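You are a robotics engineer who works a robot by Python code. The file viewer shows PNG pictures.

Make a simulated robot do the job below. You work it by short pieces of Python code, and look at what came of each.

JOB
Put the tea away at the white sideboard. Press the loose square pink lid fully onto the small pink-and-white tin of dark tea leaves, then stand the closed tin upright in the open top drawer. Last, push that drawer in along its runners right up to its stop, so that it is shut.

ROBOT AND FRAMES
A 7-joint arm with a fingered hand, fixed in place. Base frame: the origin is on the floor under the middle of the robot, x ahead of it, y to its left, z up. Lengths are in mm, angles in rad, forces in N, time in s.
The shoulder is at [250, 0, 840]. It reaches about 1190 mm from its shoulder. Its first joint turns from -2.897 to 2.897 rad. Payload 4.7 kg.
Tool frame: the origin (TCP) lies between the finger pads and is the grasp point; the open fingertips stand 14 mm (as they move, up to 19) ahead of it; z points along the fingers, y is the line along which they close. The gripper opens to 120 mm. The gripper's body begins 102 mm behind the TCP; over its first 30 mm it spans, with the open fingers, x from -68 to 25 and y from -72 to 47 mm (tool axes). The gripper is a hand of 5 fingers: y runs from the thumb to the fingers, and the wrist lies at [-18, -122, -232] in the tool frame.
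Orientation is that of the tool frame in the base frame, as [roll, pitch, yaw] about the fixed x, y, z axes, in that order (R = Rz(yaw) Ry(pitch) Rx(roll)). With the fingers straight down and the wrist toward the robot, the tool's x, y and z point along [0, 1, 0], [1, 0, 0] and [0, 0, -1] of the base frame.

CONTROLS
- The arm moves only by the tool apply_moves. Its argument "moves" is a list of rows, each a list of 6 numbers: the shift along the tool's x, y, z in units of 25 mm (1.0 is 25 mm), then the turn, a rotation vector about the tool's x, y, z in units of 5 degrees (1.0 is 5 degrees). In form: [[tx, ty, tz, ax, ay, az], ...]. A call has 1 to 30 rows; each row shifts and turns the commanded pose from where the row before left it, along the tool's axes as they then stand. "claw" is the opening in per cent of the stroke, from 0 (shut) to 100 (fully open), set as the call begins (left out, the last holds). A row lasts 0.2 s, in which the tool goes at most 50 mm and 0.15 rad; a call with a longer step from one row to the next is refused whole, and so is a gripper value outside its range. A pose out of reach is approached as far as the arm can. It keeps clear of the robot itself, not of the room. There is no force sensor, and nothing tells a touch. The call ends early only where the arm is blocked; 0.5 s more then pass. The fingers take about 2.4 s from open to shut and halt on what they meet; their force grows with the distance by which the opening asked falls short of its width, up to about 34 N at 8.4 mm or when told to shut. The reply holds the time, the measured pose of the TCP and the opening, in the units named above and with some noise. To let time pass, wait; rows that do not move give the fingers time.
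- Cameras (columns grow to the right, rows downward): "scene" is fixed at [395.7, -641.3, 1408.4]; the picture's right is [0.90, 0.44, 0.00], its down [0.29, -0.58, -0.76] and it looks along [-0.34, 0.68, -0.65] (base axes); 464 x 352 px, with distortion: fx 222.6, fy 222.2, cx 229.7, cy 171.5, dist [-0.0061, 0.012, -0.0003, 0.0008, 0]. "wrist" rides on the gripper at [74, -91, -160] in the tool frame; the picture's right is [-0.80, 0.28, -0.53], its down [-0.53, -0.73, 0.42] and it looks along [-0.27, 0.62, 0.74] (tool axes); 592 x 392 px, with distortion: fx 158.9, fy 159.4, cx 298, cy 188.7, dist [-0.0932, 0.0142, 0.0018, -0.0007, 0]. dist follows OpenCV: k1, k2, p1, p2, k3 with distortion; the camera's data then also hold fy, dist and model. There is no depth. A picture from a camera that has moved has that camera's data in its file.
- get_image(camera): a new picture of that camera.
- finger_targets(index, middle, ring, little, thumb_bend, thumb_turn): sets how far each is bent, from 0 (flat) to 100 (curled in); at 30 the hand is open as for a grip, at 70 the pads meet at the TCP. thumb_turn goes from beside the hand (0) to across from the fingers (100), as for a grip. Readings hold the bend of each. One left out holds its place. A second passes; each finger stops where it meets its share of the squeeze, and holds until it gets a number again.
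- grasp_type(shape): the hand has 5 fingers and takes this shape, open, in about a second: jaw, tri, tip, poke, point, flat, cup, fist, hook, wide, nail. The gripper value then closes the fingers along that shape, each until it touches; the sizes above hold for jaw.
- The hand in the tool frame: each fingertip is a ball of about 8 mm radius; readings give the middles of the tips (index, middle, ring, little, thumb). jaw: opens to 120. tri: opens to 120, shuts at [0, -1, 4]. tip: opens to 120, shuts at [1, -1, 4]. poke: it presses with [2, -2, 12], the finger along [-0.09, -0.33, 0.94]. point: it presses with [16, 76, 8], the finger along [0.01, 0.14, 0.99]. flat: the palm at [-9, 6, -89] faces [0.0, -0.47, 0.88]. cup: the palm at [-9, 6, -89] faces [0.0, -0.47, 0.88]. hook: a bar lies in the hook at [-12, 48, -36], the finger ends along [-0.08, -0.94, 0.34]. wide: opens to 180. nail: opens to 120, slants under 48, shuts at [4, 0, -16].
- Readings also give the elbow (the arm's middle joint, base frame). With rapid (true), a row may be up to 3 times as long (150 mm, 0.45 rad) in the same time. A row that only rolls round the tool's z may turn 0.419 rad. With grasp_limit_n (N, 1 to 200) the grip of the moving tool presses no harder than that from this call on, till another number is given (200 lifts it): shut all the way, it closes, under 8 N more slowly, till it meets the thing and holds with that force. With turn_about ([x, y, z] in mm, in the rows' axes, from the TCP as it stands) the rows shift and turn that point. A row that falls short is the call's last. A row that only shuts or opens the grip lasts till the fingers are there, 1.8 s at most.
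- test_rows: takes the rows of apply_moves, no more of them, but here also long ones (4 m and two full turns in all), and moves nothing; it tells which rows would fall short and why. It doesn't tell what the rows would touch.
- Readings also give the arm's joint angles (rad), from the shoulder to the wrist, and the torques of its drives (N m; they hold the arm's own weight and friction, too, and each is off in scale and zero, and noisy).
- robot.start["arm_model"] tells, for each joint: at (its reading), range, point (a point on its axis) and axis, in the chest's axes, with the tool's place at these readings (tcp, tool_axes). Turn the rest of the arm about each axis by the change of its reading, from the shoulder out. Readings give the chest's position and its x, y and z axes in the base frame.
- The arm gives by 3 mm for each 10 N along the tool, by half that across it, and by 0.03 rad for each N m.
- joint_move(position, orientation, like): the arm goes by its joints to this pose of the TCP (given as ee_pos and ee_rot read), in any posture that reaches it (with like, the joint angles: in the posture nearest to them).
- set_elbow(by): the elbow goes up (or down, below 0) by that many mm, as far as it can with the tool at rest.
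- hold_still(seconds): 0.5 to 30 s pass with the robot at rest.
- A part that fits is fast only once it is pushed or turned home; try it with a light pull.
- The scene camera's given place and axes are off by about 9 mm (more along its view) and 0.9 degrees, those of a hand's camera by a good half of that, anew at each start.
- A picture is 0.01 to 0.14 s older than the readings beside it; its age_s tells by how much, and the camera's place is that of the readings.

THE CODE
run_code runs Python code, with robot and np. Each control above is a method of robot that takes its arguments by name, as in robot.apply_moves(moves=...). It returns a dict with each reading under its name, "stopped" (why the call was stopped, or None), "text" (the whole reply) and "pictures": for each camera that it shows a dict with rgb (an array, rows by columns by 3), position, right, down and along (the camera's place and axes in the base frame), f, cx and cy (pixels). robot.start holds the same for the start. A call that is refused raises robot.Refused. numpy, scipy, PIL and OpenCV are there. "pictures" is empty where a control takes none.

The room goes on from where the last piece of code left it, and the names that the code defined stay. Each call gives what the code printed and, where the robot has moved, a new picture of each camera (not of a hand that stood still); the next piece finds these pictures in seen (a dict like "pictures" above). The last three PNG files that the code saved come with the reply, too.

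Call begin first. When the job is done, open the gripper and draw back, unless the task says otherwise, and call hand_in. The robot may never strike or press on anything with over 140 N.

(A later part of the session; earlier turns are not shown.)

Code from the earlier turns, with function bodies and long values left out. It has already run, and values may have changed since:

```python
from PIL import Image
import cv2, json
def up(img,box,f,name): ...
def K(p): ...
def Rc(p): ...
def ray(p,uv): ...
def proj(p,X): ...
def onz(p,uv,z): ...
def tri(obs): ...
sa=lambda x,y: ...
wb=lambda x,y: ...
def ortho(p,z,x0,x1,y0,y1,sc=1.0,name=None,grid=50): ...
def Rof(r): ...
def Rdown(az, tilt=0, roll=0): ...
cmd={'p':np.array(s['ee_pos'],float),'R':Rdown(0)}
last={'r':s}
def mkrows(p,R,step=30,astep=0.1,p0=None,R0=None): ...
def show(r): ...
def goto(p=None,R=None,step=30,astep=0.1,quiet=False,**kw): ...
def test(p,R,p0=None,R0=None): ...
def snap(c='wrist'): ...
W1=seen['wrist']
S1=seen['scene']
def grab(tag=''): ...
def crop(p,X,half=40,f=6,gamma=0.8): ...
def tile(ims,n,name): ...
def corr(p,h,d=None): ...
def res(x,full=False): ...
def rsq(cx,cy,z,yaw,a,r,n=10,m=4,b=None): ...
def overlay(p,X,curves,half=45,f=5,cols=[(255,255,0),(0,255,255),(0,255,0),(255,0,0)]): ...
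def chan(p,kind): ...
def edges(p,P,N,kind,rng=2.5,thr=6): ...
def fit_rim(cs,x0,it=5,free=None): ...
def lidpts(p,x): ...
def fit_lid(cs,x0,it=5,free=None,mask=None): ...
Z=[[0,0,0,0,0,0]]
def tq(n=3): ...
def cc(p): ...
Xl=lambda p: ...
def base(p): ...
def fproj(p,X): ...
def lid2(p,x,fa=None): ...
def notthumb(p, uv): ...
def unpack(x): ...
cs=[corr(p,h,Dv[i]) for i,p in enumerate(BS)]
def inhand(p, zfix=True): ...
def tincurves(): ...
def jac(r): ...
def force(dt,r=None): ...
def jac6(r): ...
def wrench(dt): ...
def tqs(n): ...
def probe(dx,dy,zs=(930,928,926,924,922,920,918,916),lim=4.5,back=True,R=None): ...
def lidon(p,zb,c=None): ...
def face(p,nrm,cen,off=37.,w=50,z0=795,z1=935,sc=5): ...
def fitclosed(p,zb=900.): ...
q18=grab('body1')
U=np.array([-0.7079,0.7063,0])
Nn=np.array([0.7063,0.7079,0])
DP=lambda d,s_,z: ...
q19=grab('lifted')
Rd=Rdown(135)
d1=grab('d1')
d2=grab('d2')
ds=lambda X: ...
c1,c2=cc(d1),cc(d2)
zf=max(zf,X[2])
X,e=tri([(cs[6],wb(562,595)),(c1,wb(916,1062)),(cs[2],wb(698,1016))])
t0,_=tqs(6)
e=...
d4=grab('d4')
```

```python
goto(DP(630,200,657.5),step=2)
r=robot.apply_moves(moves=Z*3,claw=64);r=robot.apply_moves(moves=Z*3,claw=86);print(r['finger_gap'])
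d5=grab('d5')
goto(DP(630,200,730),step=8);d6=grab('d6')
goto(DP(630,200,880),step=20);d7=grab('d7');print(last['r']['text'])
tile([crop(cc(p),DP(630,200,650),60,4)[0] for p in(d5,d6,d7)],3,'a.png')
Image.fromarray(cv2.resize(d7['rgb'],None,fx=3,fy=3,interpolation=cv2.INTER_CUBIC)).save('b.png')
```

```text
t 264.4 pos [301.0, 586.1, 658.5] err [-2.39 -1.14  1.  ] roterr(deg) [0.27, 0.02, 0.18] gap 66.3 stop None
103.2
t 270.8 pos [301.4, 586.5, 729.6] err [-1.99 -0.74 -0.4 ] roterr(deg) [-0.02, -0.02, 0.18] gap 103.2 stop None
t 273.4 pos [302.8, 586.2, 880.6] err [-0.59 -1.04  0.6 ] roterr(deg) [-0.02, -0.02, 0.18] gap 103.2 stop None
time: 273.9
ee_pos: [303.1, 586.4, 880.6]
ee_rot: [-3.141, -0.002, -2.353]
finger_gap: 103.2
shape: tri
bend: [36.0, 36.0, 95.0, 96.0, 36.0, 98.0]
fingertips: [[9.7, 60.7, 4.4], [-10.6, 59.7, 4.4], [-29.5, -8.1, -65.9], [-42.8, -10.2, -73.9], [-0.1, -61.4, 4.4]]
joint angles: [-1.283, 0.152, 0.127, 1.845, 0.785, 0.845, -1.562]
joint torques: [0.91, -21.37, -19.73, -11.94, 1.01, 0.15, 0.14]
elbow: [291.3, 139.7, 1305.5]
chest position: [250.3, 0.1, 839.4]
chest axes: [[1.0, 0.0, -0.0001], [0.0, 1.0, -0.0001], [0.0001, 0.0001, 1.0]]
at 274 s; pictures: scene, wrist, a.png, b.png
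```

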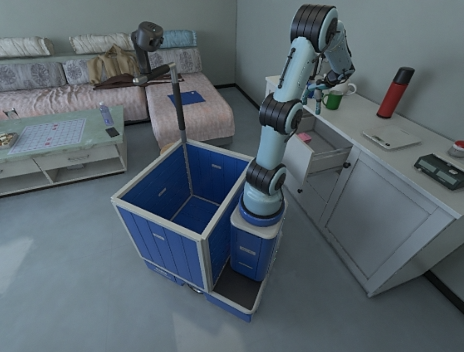

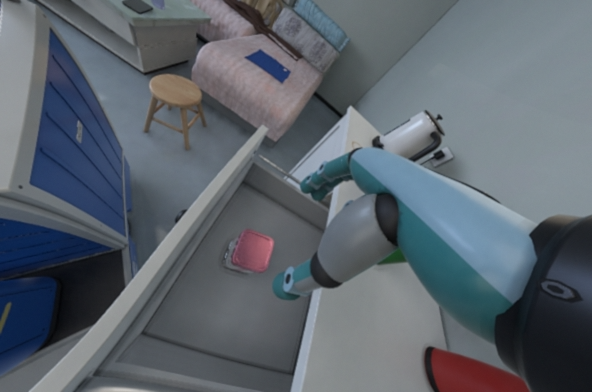

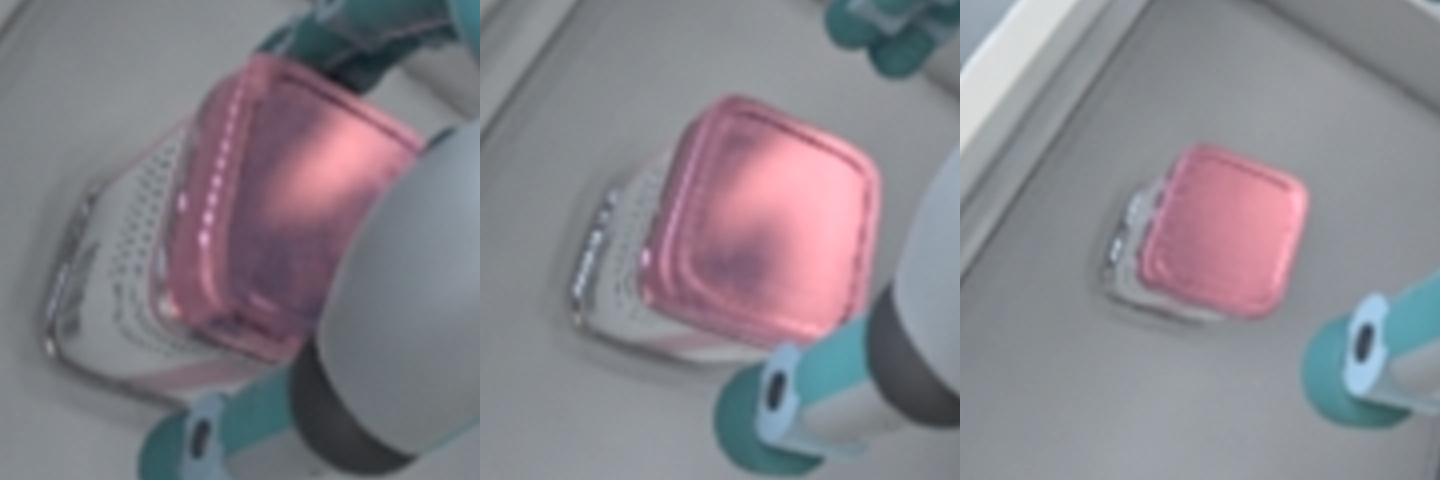

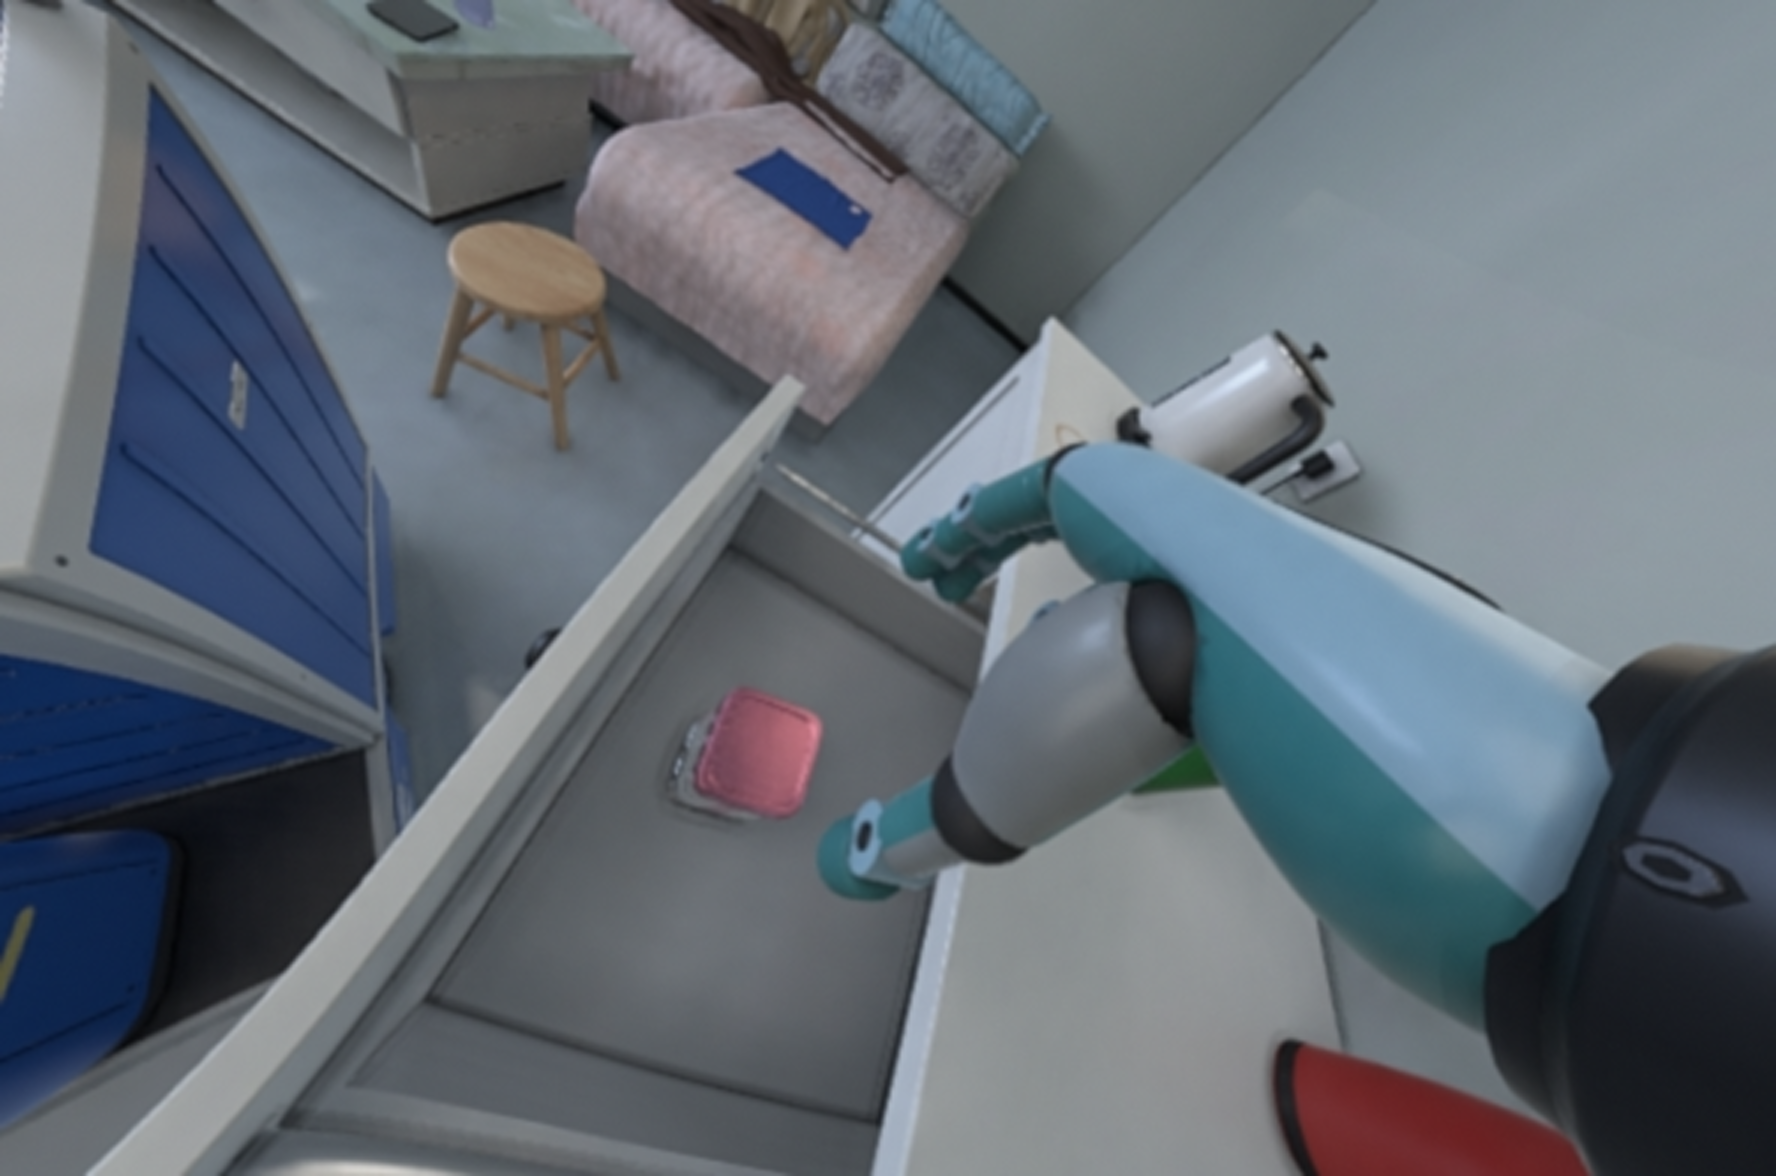

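```python
print('bin corner',tri([(c2,wb(135,613)),(cc(d7),wb(28,568))]), tri([(c2,wb(151,603)),(cc(d7),wb(62,561))]))
goto(DP(600,200,900))
r=robot.grasp_type(shape='flat');print(r['text'])
for az,tl,s_ in[(45,0,212),(45,12,212),(55,10,200)]:
    Rp=Rdown(az,tl);tip=np.array(r['fingertips'][1]);o=Rp@tip
    pa=DP(470,s_-12,900)-o;pb=DP(470,s_-12,738)-o;pc=DP(750,s_-12,738)-o
    rows=mkrows(pa,Rp,100,.3)+mkrows(pb,Rp,100,.3,pa,Rp)+mkrows(pc,Rp,100,.3,pb,Rp)
    print(az,tl,'wrist',pb+Rp@[-18,-122,-232],robot.test_rows(moves=rows)['text'])
```

```text
bin corner (array([124.15, 299.09, 712.42]), array([1., 1.])) (array([105.41, 290.55, 684.92]), array([0.85, 0.85]))
t 274.9 pos [281.0, 565.4, 898.2] err [-1.2 -0.6 -1.8] roterr(deg) [0.06, -0.1, 0.18] gap 103.2 stop None
time: 275.8
ee_pos: [280.9, 565.5, 898.2]
ee_rot: [-3.141, -0.002, -2.353]
finger_gap: 114.3
shape: flat
bend: [1.0, 4.0, 5.0, 10.0, 32.0, 9.0]
fingertips: [[14.4, 113.0, -28.2], [-12.0, 121.2, -16.6], [-39.1, 109.6, -21.7], [-65.9, 83.7, -35.8], [54.9, 62.7, -53.8]]
joint angles: [-1.312, 0.087, 0.12, 1.892, 0.77, 0.845, -1.515]
joint torques: [1.59, -19.84, -19.19, -11.85, 1.17, 0.05, 0.16]
elbow: [281.4, 109.6, 1313.6]
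chest position: [250.3, 0.1, 839.4]
chest axes: [[1.0, 0.0, -0.0001], [0.0, 1.0, -0.0001], [0.0001, 0.0001, 1.0]]
45 0 wrist [ 22.66 297.76 953.4 ] every row is in reach
fingertips at the last pose, as now bent (base frame): [[362.0, 684.0, 749.0], [386.0, 671.0, 738.0], [398.0, 644.0, 743.0], [398.0, 606.0, 758.0], [298.0, 677.0, 775.0]]
45 12 wrist [ 58.08 333.19 999.26] every row is in reach
fingertips at the last pose, as now bent (base frame): [[364.0, 685.0, 751.0], [386.0, 671.0, 738.0], [399.0, 645.0, 745.0], [401.0, 610.0, 766.0], [304.0, 684.0, 787.0]]
55 10 wrist [ 87.87 296.5  992.36] every row is in reach
fingertips at the last pose, as now bent (base frame): [[370.0, 672.0, 750.0], [395.0, 662.0, 738.0], [411.0, 639.0, 745.0], [419.0, 604.0, 764.0], [311.0, 659.0, 785.0]]
at 276 s; pictures: scene, wrist
```

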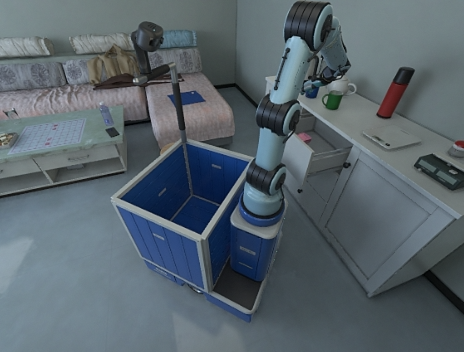

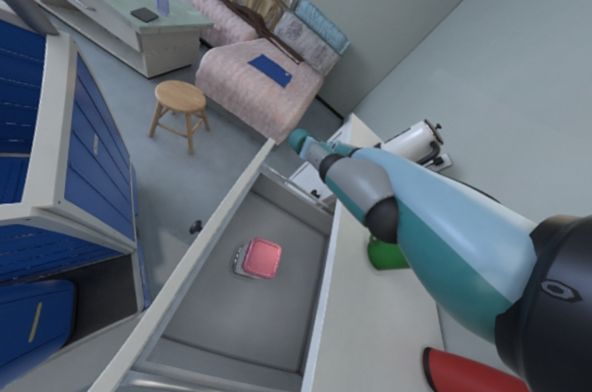

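```python
Rp=Rdown(45,12);tip=np.array([-12,121.2,-16.6]);o=Rp@tip
TP=lambda d,z=738:DP(d,200,z)-o
goto(DP(480,200,920),Rdown(90),step=25)
goto(TP(470,900),Rp,step=25)
goto(TP(470,800),step=20)
goto(TP(470),step=12);e1=grab('e1');print(last['r']['text'])
Image.fromarray(cv2.resize(e1['rgb'],None,fx=2,fy=2,interpolation=cv2.INTER_CUBIC)).save('b.png')
up(snap('scene')['rgb'],(200,20,400,220),5,'a.png')
```

```text
t 278.0 pos [194.2, 479.3, 918.6] err [-3.24 -1.75 -1.4 ] roterr(deg) [-0.21, -0.0, 0.15] gap 0.0 stop None
t 280.4 pos [93.9, 395.9, 909.9] err [-1.73 -0.29  0.94] roterr(deg) [0.16, 0.01, 0.16] gap 0.0 stop None
t 281.8 pos [95.4, 397.6, 809.0] err [-0.23  1.41  0.04] roterr(deg) [-0.05, 0.05, 0.33] gap 0.0 stop None
t 283.6 pos [95.5, 394.0, 745.0] err [-0.13 -2.19 -1.96] roterr(deg) [0.12, 0.05, 0.28] gap 0.0 stop None
time: 284.1
ee_pos: [95.5, 394.1, 744.9]
ee_rot: [-2.933, -0.002, 2.361]
finger_gap: 0.0
shape: flat
bend: [0.0, 0.0, 0.0, 1.0, 71.0, 0.0]
fingertips: [[14.8, 114.2, -29.1], [-11.4, 125.8, -23.3], [-37.8, 117.3, -29.2], [-64.8, 89.7, -43.9], [47.1, 66.7, -55.5]]
joint angles: [-2.096, -0.012, 0.206, 2.293, -0.723, 0.665, 1.885]
joint torques: [1.19, -13.72, -15.87, -8.75, -0.75, 0.48, 0.13]
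elbow: [206.7, 71.2, 1315.7]
chest position: [250.3, 0.1, 839.4]
chest axes: [[1.0, 0.0, -0.0001], [0.0, 1.0, -0.0001], [0.0001, 0.0001, 1.0]]
at 284 s; pictures: scene, wrist, b.png, a.png
```

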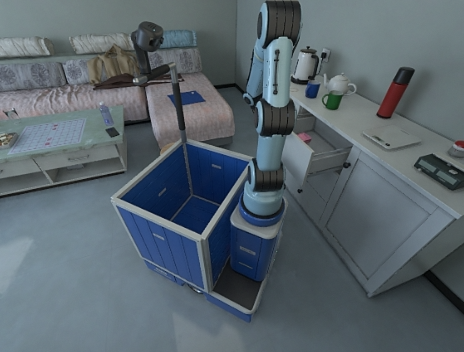

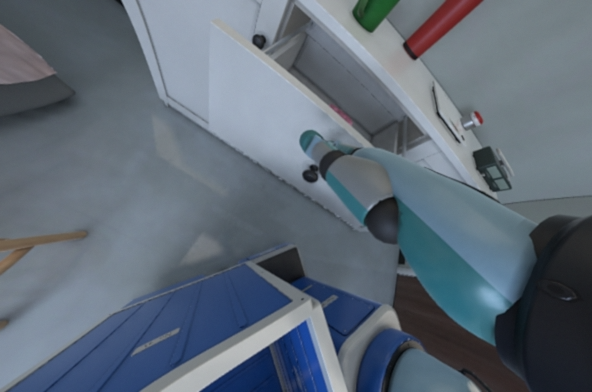

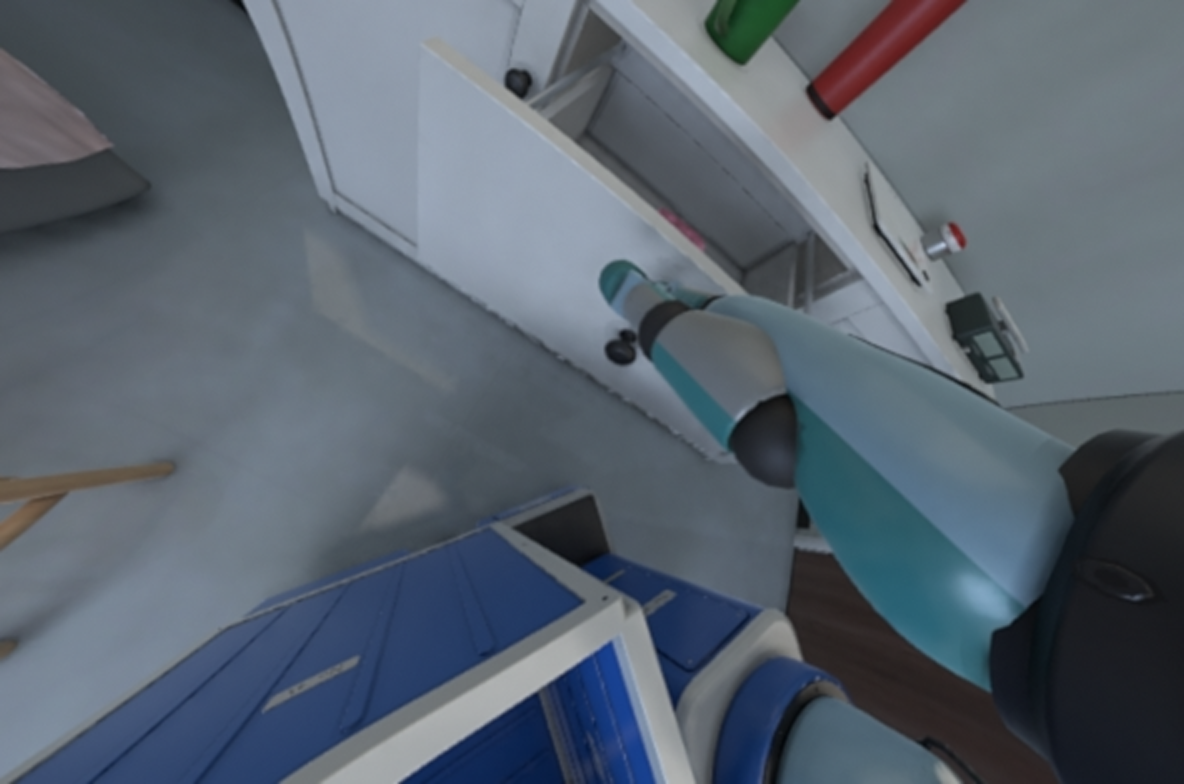

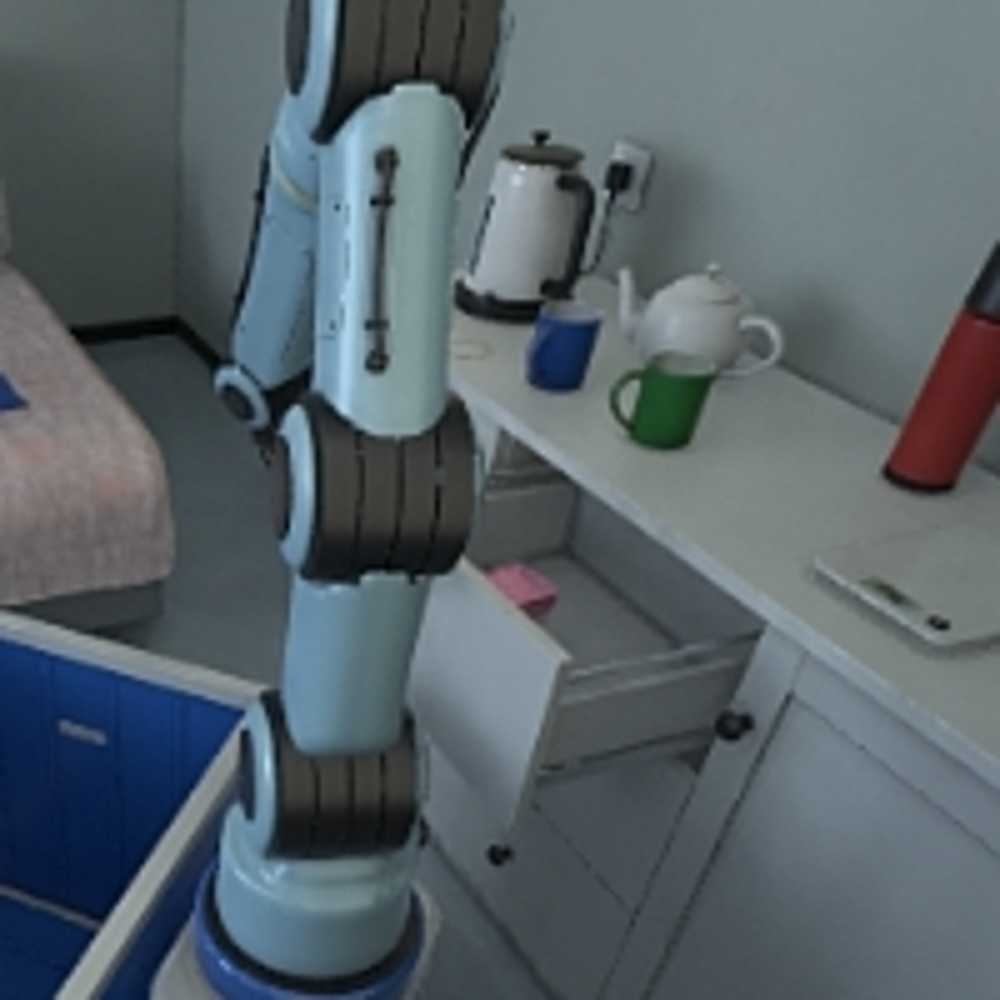

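```python
goto(TP(474),step=2,quiet=True);goto(TP(478),step=2,quiet=True);t0,_=tqs(5)
dsf=lambda F:np.array([F@Nn,F@U,F[2]])
def tipd(r): return ds(np.array(r['ee_pos'])+Rof(r)@np.array(r['fingertips'][1]))
for d in(482,486,490,495,502,512,530):
    r=goto(TP(d),step=2,quiet=True);t,_=tqs(2);F=dsf(force(t-t0));print(d,F,tipd(last['r']),last['r']['bend'])
    if abs(F[0])>25: break
e2=grab('e2')
```

```text
482 [ 0.16  0.05 -0.08] [486.83 202.34 743.93] [0.0, 0.0, 0.0, 1.0, 71.0, 0.0]
486 [-4.17  0.11 -1.16] [489.15 200.88 741.05] [0.0, 0.0, 0.0, 1.0, 71.0, 0.0]
490 [-3.7   0.15 -0.69] [493.43 200.85 741.77] [0.0, 0.0, 0.0, 1.0, 71.0, 0.0]
495 [-3.38  0.46 -0.62] [498.14 200.72 741.38] [0.0, 0.0, 0.0, 1.0, 71.0, 0.0]
502 [-3.31  0.96 -1.84] [507.45 200.16 742.47] [0.0, 0.0, 0.0, 1.0, 71.0, 0.0]
512 [-3.74 -0.92  0.13] [516.9  199.46 744.36] [0.0, 0.0, 0.0, 1.0, 71.0, 0.0]
530 [-3.67 -0.2  -2.23] [533.35 198.81 741.11] [0.0, 0.0, 0.0, 1.0, 71.0, 0.0]
at 305 s; pictures: scene, wrist
```

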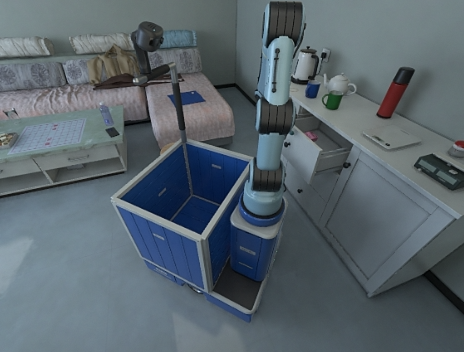

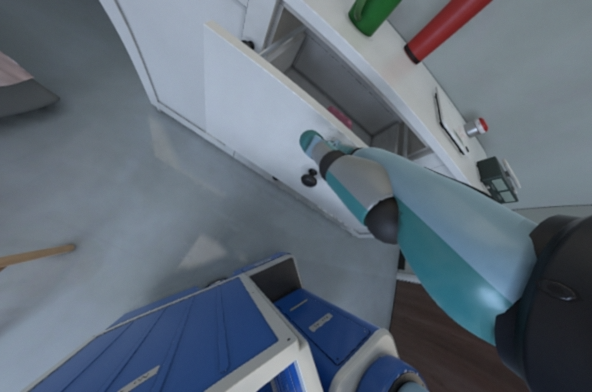

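```python
ee=[]
for d in(570,610,650,690,715):
    r=goto(TP(d),step=3,quiet=True);t,_=tqs(2);F=dsf(force(t-t0));print(d,F,tipd(last['r']),last['r']['bend'],r['stopped'])
    ee.append(grab('e'))
    if r['stopped']: break
tile([p['rgb'] for p in ee[:4]],2,'a.png')
```

```text
570 [ 1.22 -0.52 -2.6 ] [575.33 199.7  743.19] [0.0, 0.0, 0.0, 1.0, 71.0, 0.0] None
610 [-2.42 -0.26 -5.81] [616.46 198.74 741.83] [0.0, 0.0, 0.0, 1.0, 71.0, 0.0] None
650 [-1.27 -1.25 -5.83] [656.14 198.18 742.32] [0.0, 0.0, 0.0, 1.0, 71.0, 0.0] None
690 [-2.44 -1.71 -8.47] [697.19 199.17 742.79] [0.0, 0.0, 0.0, 1.0, 71.0, 0.0] None
715 [ 2.23 -1.14 -8.18] [721.91 199.96 744.65] [0.0, 0.0, 0.0, 1.0, 71.0, 0.0] None
at 329 s; pictures: scene, wrist, a.png
```

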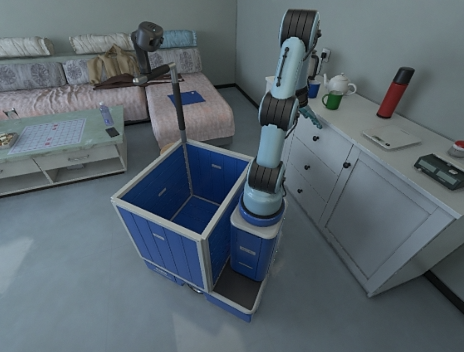

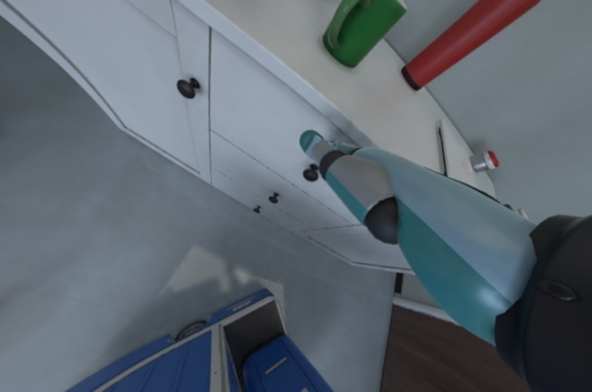

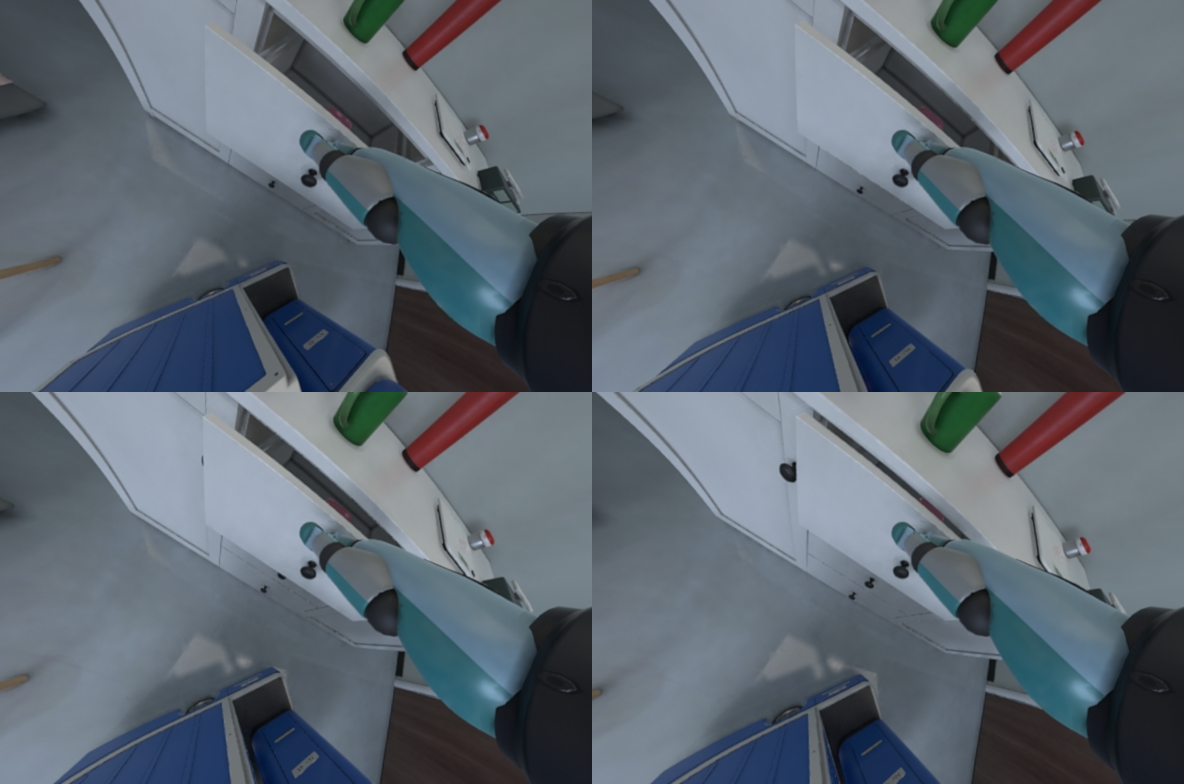

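```python
goto(TP(720),step=2,quiet=True);t0,_=tqs(5)
for d in np.arange(724,752,2.):
    r=goto(TP(d),step=2,quiet=True);t,_=tqs(2);F=dsf(force(t-t0));print(d,F,tipd(last['r']),last['r']['bend'])
    if -F[0]>13 or r['stopped']: break
e3=grab('e3')
goto(TP(715),step=3);e4=grab('e4')
goto(TP(640,760),step=12);e5=grab('e5')
tile([cv2.resize(p['rgb'][:280,140:440],None,fx=2,fy=2,interpolation=cv2.INTER_CUBIC) for p in (ee[-1],e4)],2,'a.png')
Image.fromarray(cv2.resize(e5['rgb'],None,fx=3,fy=3,interpolation=cv2.INTER_CUBIC)).save('b.png')
```

```text
724.0 [ 0.35  0.13 -0.24] [730.6  199.6  743.25] [0.0, 0.0, 0.0, 1.0, 71.0, 0.0]
726.0 [-0.11 -0.17 -0.05] [731.31 200.73 742.05] [0.0, 0.0, 0.0, 1.0, 71.0, 0.0]
728.0 [ 0.19  0.06 -0.32] [733.93 198.39 742.35] [0.0, 0.0, 0.0, 1.0, 71.0, 0.0]
730.0 [-0.16  0.   -0.19] [736.47 197.82 741.55] [0.0, 0.0, 0.0, 1.0, 71.0, 0.0]
732.0 [-1.38  0.06 -0.1 ] [737.15 198.72 740.8 ] [0.0, 0.0, 0.0, 1.0, 71.0, 0.0]
734.0 [-5.56  0.07  0.1 ] [736.89 198.52 741.78] [0.0, 1.0, 0.0, 1.0, 71.0, 0.0]
736.0 [-11.09  -0.51   1.45] [736.58 196.59 741.55] [0.0, 1.0, 0.0, 1.0, 71.0, 0.0]
738.0 [-15.01  -0.85   2.14] [738.66 198.04 743.38] [0.0, 2.0, 0.0, 1.0, 71.0, 0.0]
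t 347.0 pos [268.2, 571.4, 746.0] err [-0.47  1.78 -0.96] roterr(deg) [0.03, 0.05, 0.05] gap 0.0 stop None
t 349.4 pos [218.2, 515.8, 767.5] err [ 2.5  -0.73 -1.46] roterr(deg) [0.03, 0.05, 0.05] gap 0.0 stop None
at 350 s; pictures: scene, wrist, a.png, b.png
```

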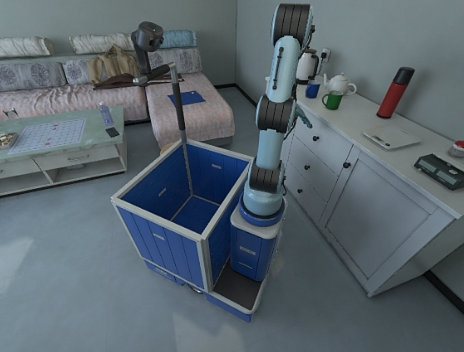

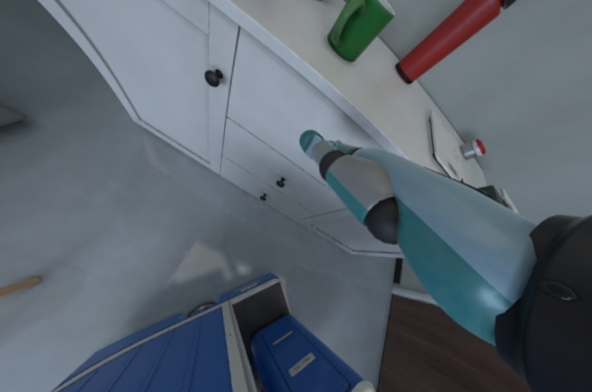

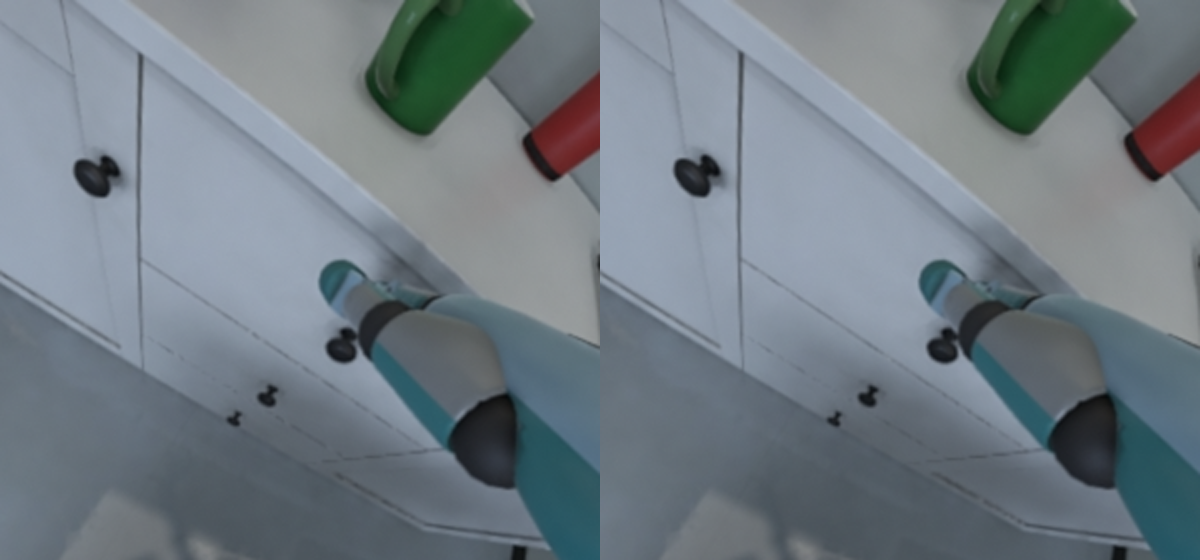

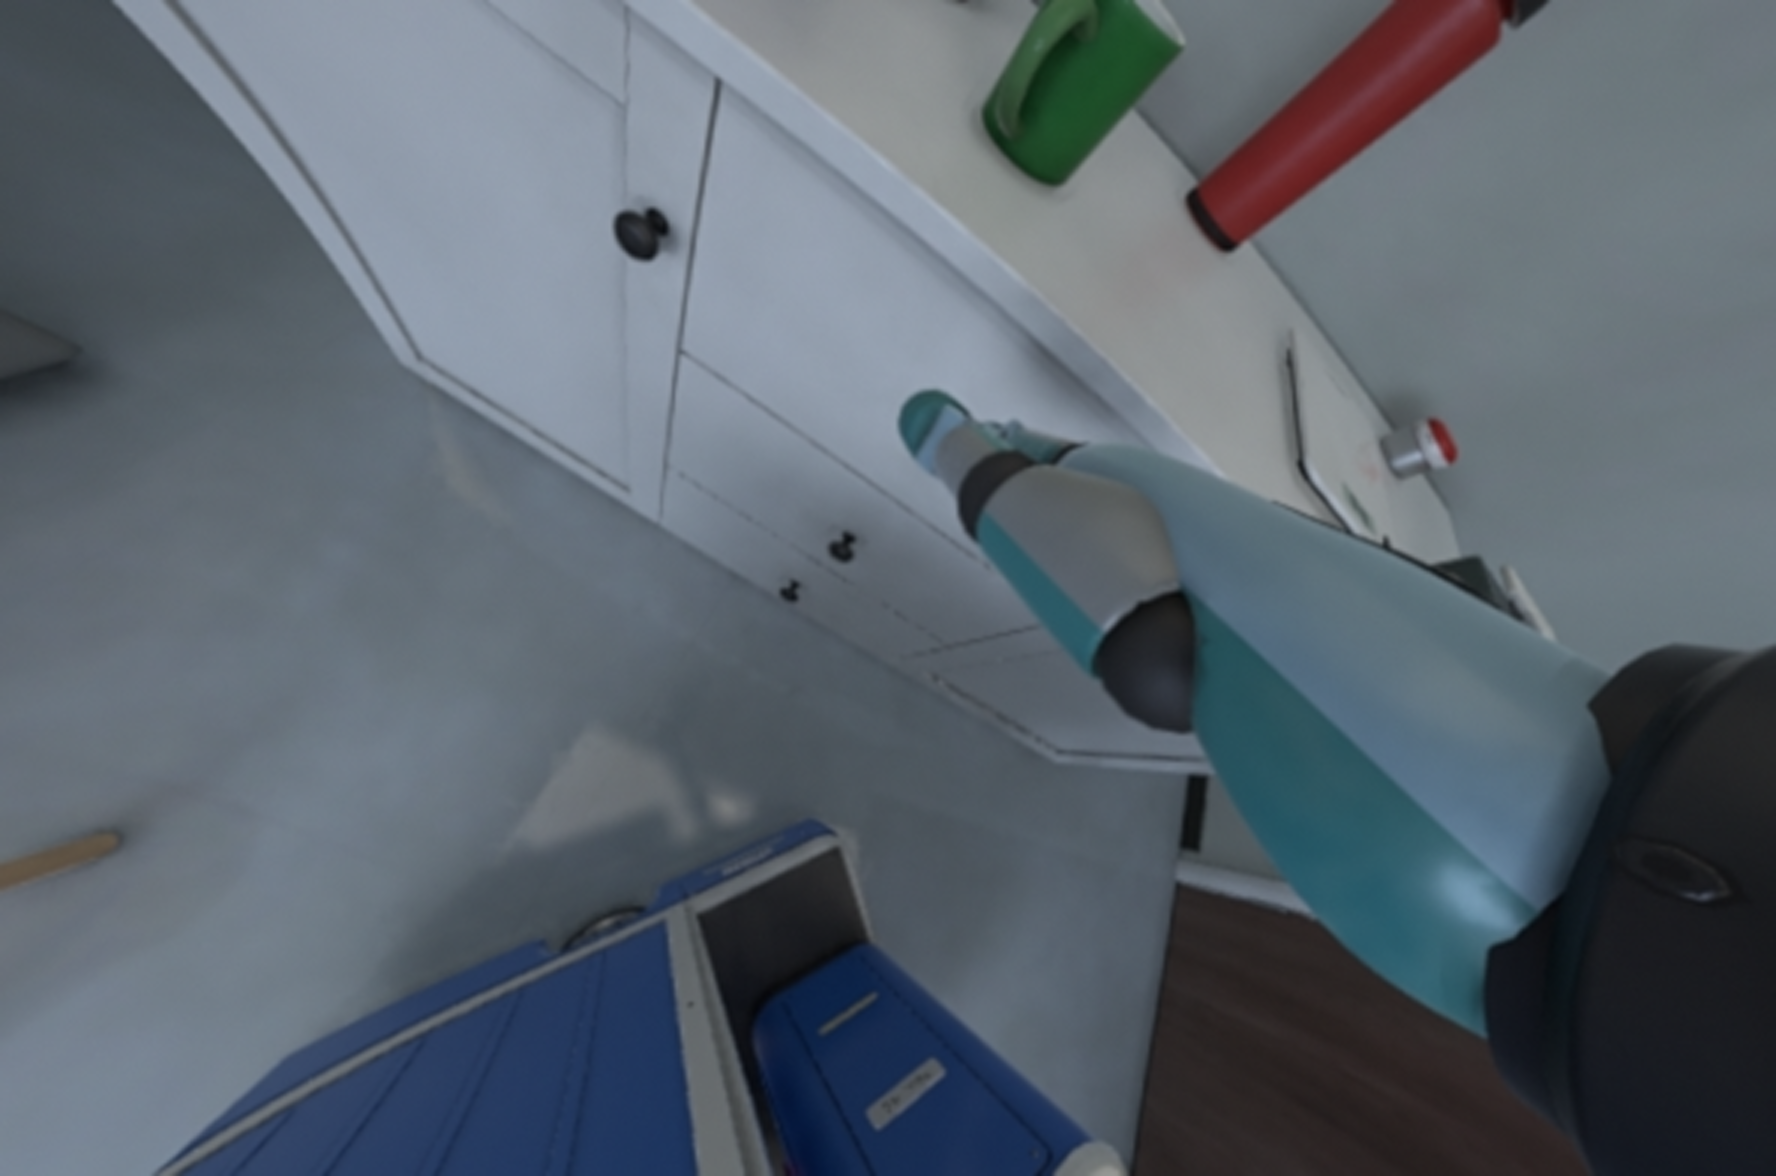

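```python
goto(TP(600,950),step=25)
r=robot.grasp_type(shape='jaw');r=robot.apply_moves(moves=Z,claw=100,grasp_limit_n=200)
goto([330,520,1080],Rdown(60));robot.hold_still(seconds=2);f1=grab('final');print(last['r']['finger_gap'])
Sf=snap('scene')
tile([cv2.resize(p['rgb'][:340,60:430],None,fx=2,fy=2,interpolation=cv2.INTER_CUBIC) for p in (W1,f1)],2,'a.png')
tile([cv2.resize(p['rgb'][30:230,260:464],None,fx=3,fy=3,interpolation=cv2.INTER_CUBIC) for p in (S1,Sf)],2,'b.png')
```

```text
t 352.0 pos [188.7, 484.7, 957.2] err [ 1.25 -3.52 -1.76] roterr(deg) [0.03, 0.05, 0.05] gap 0.0 stop None
t 355.4 pos [328.2, 520.1, 1077.1] err [-1.8  0.1 -2.9] roterr(deg) [0.11, 0.0, 0.4] gap 119.4 stop None
119.4
at 358 s; pictures: scene, wrist, a.png, b.png
```

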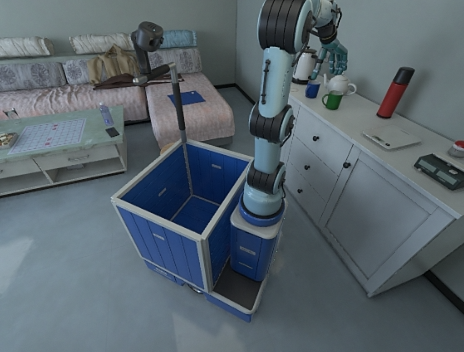

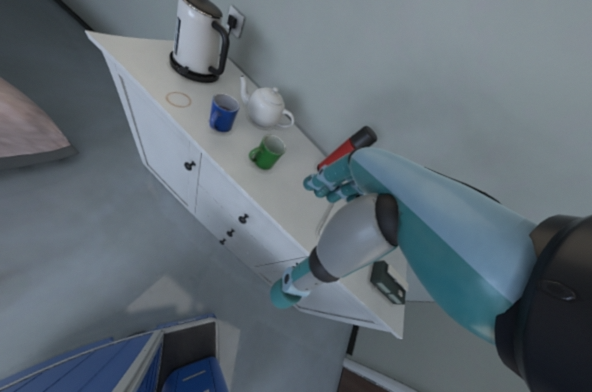

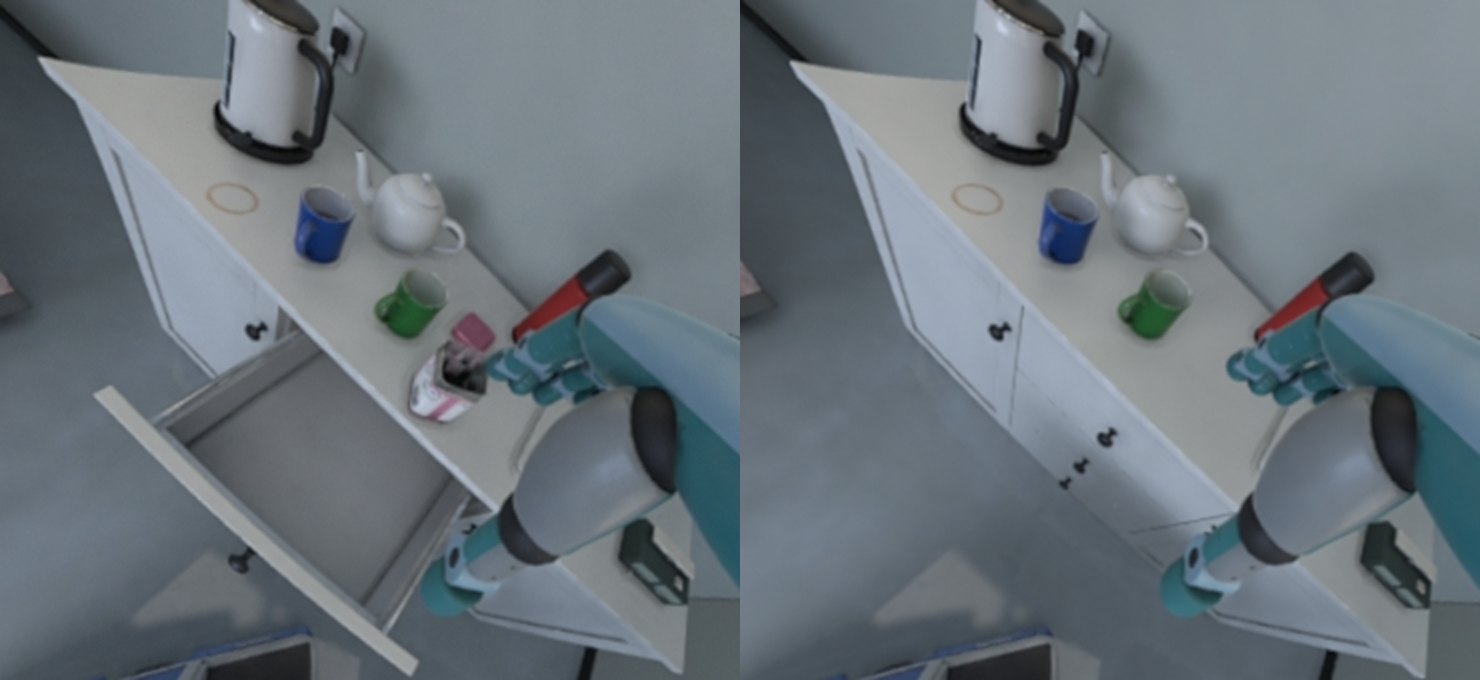

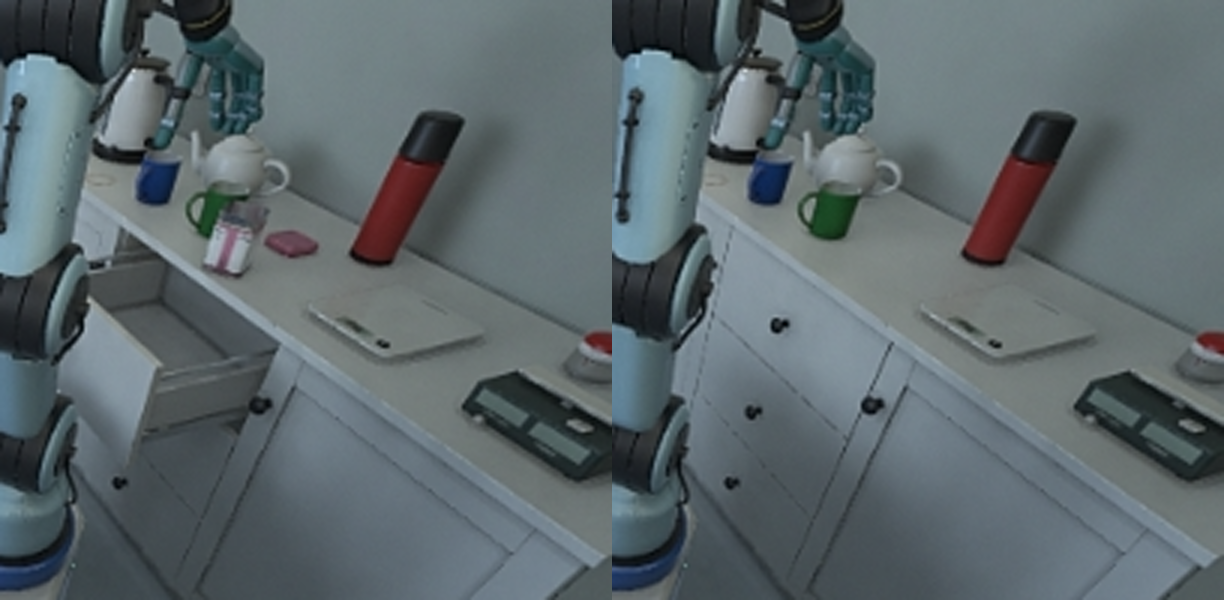

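Request:
hand_in()

```text
Handed in.
```

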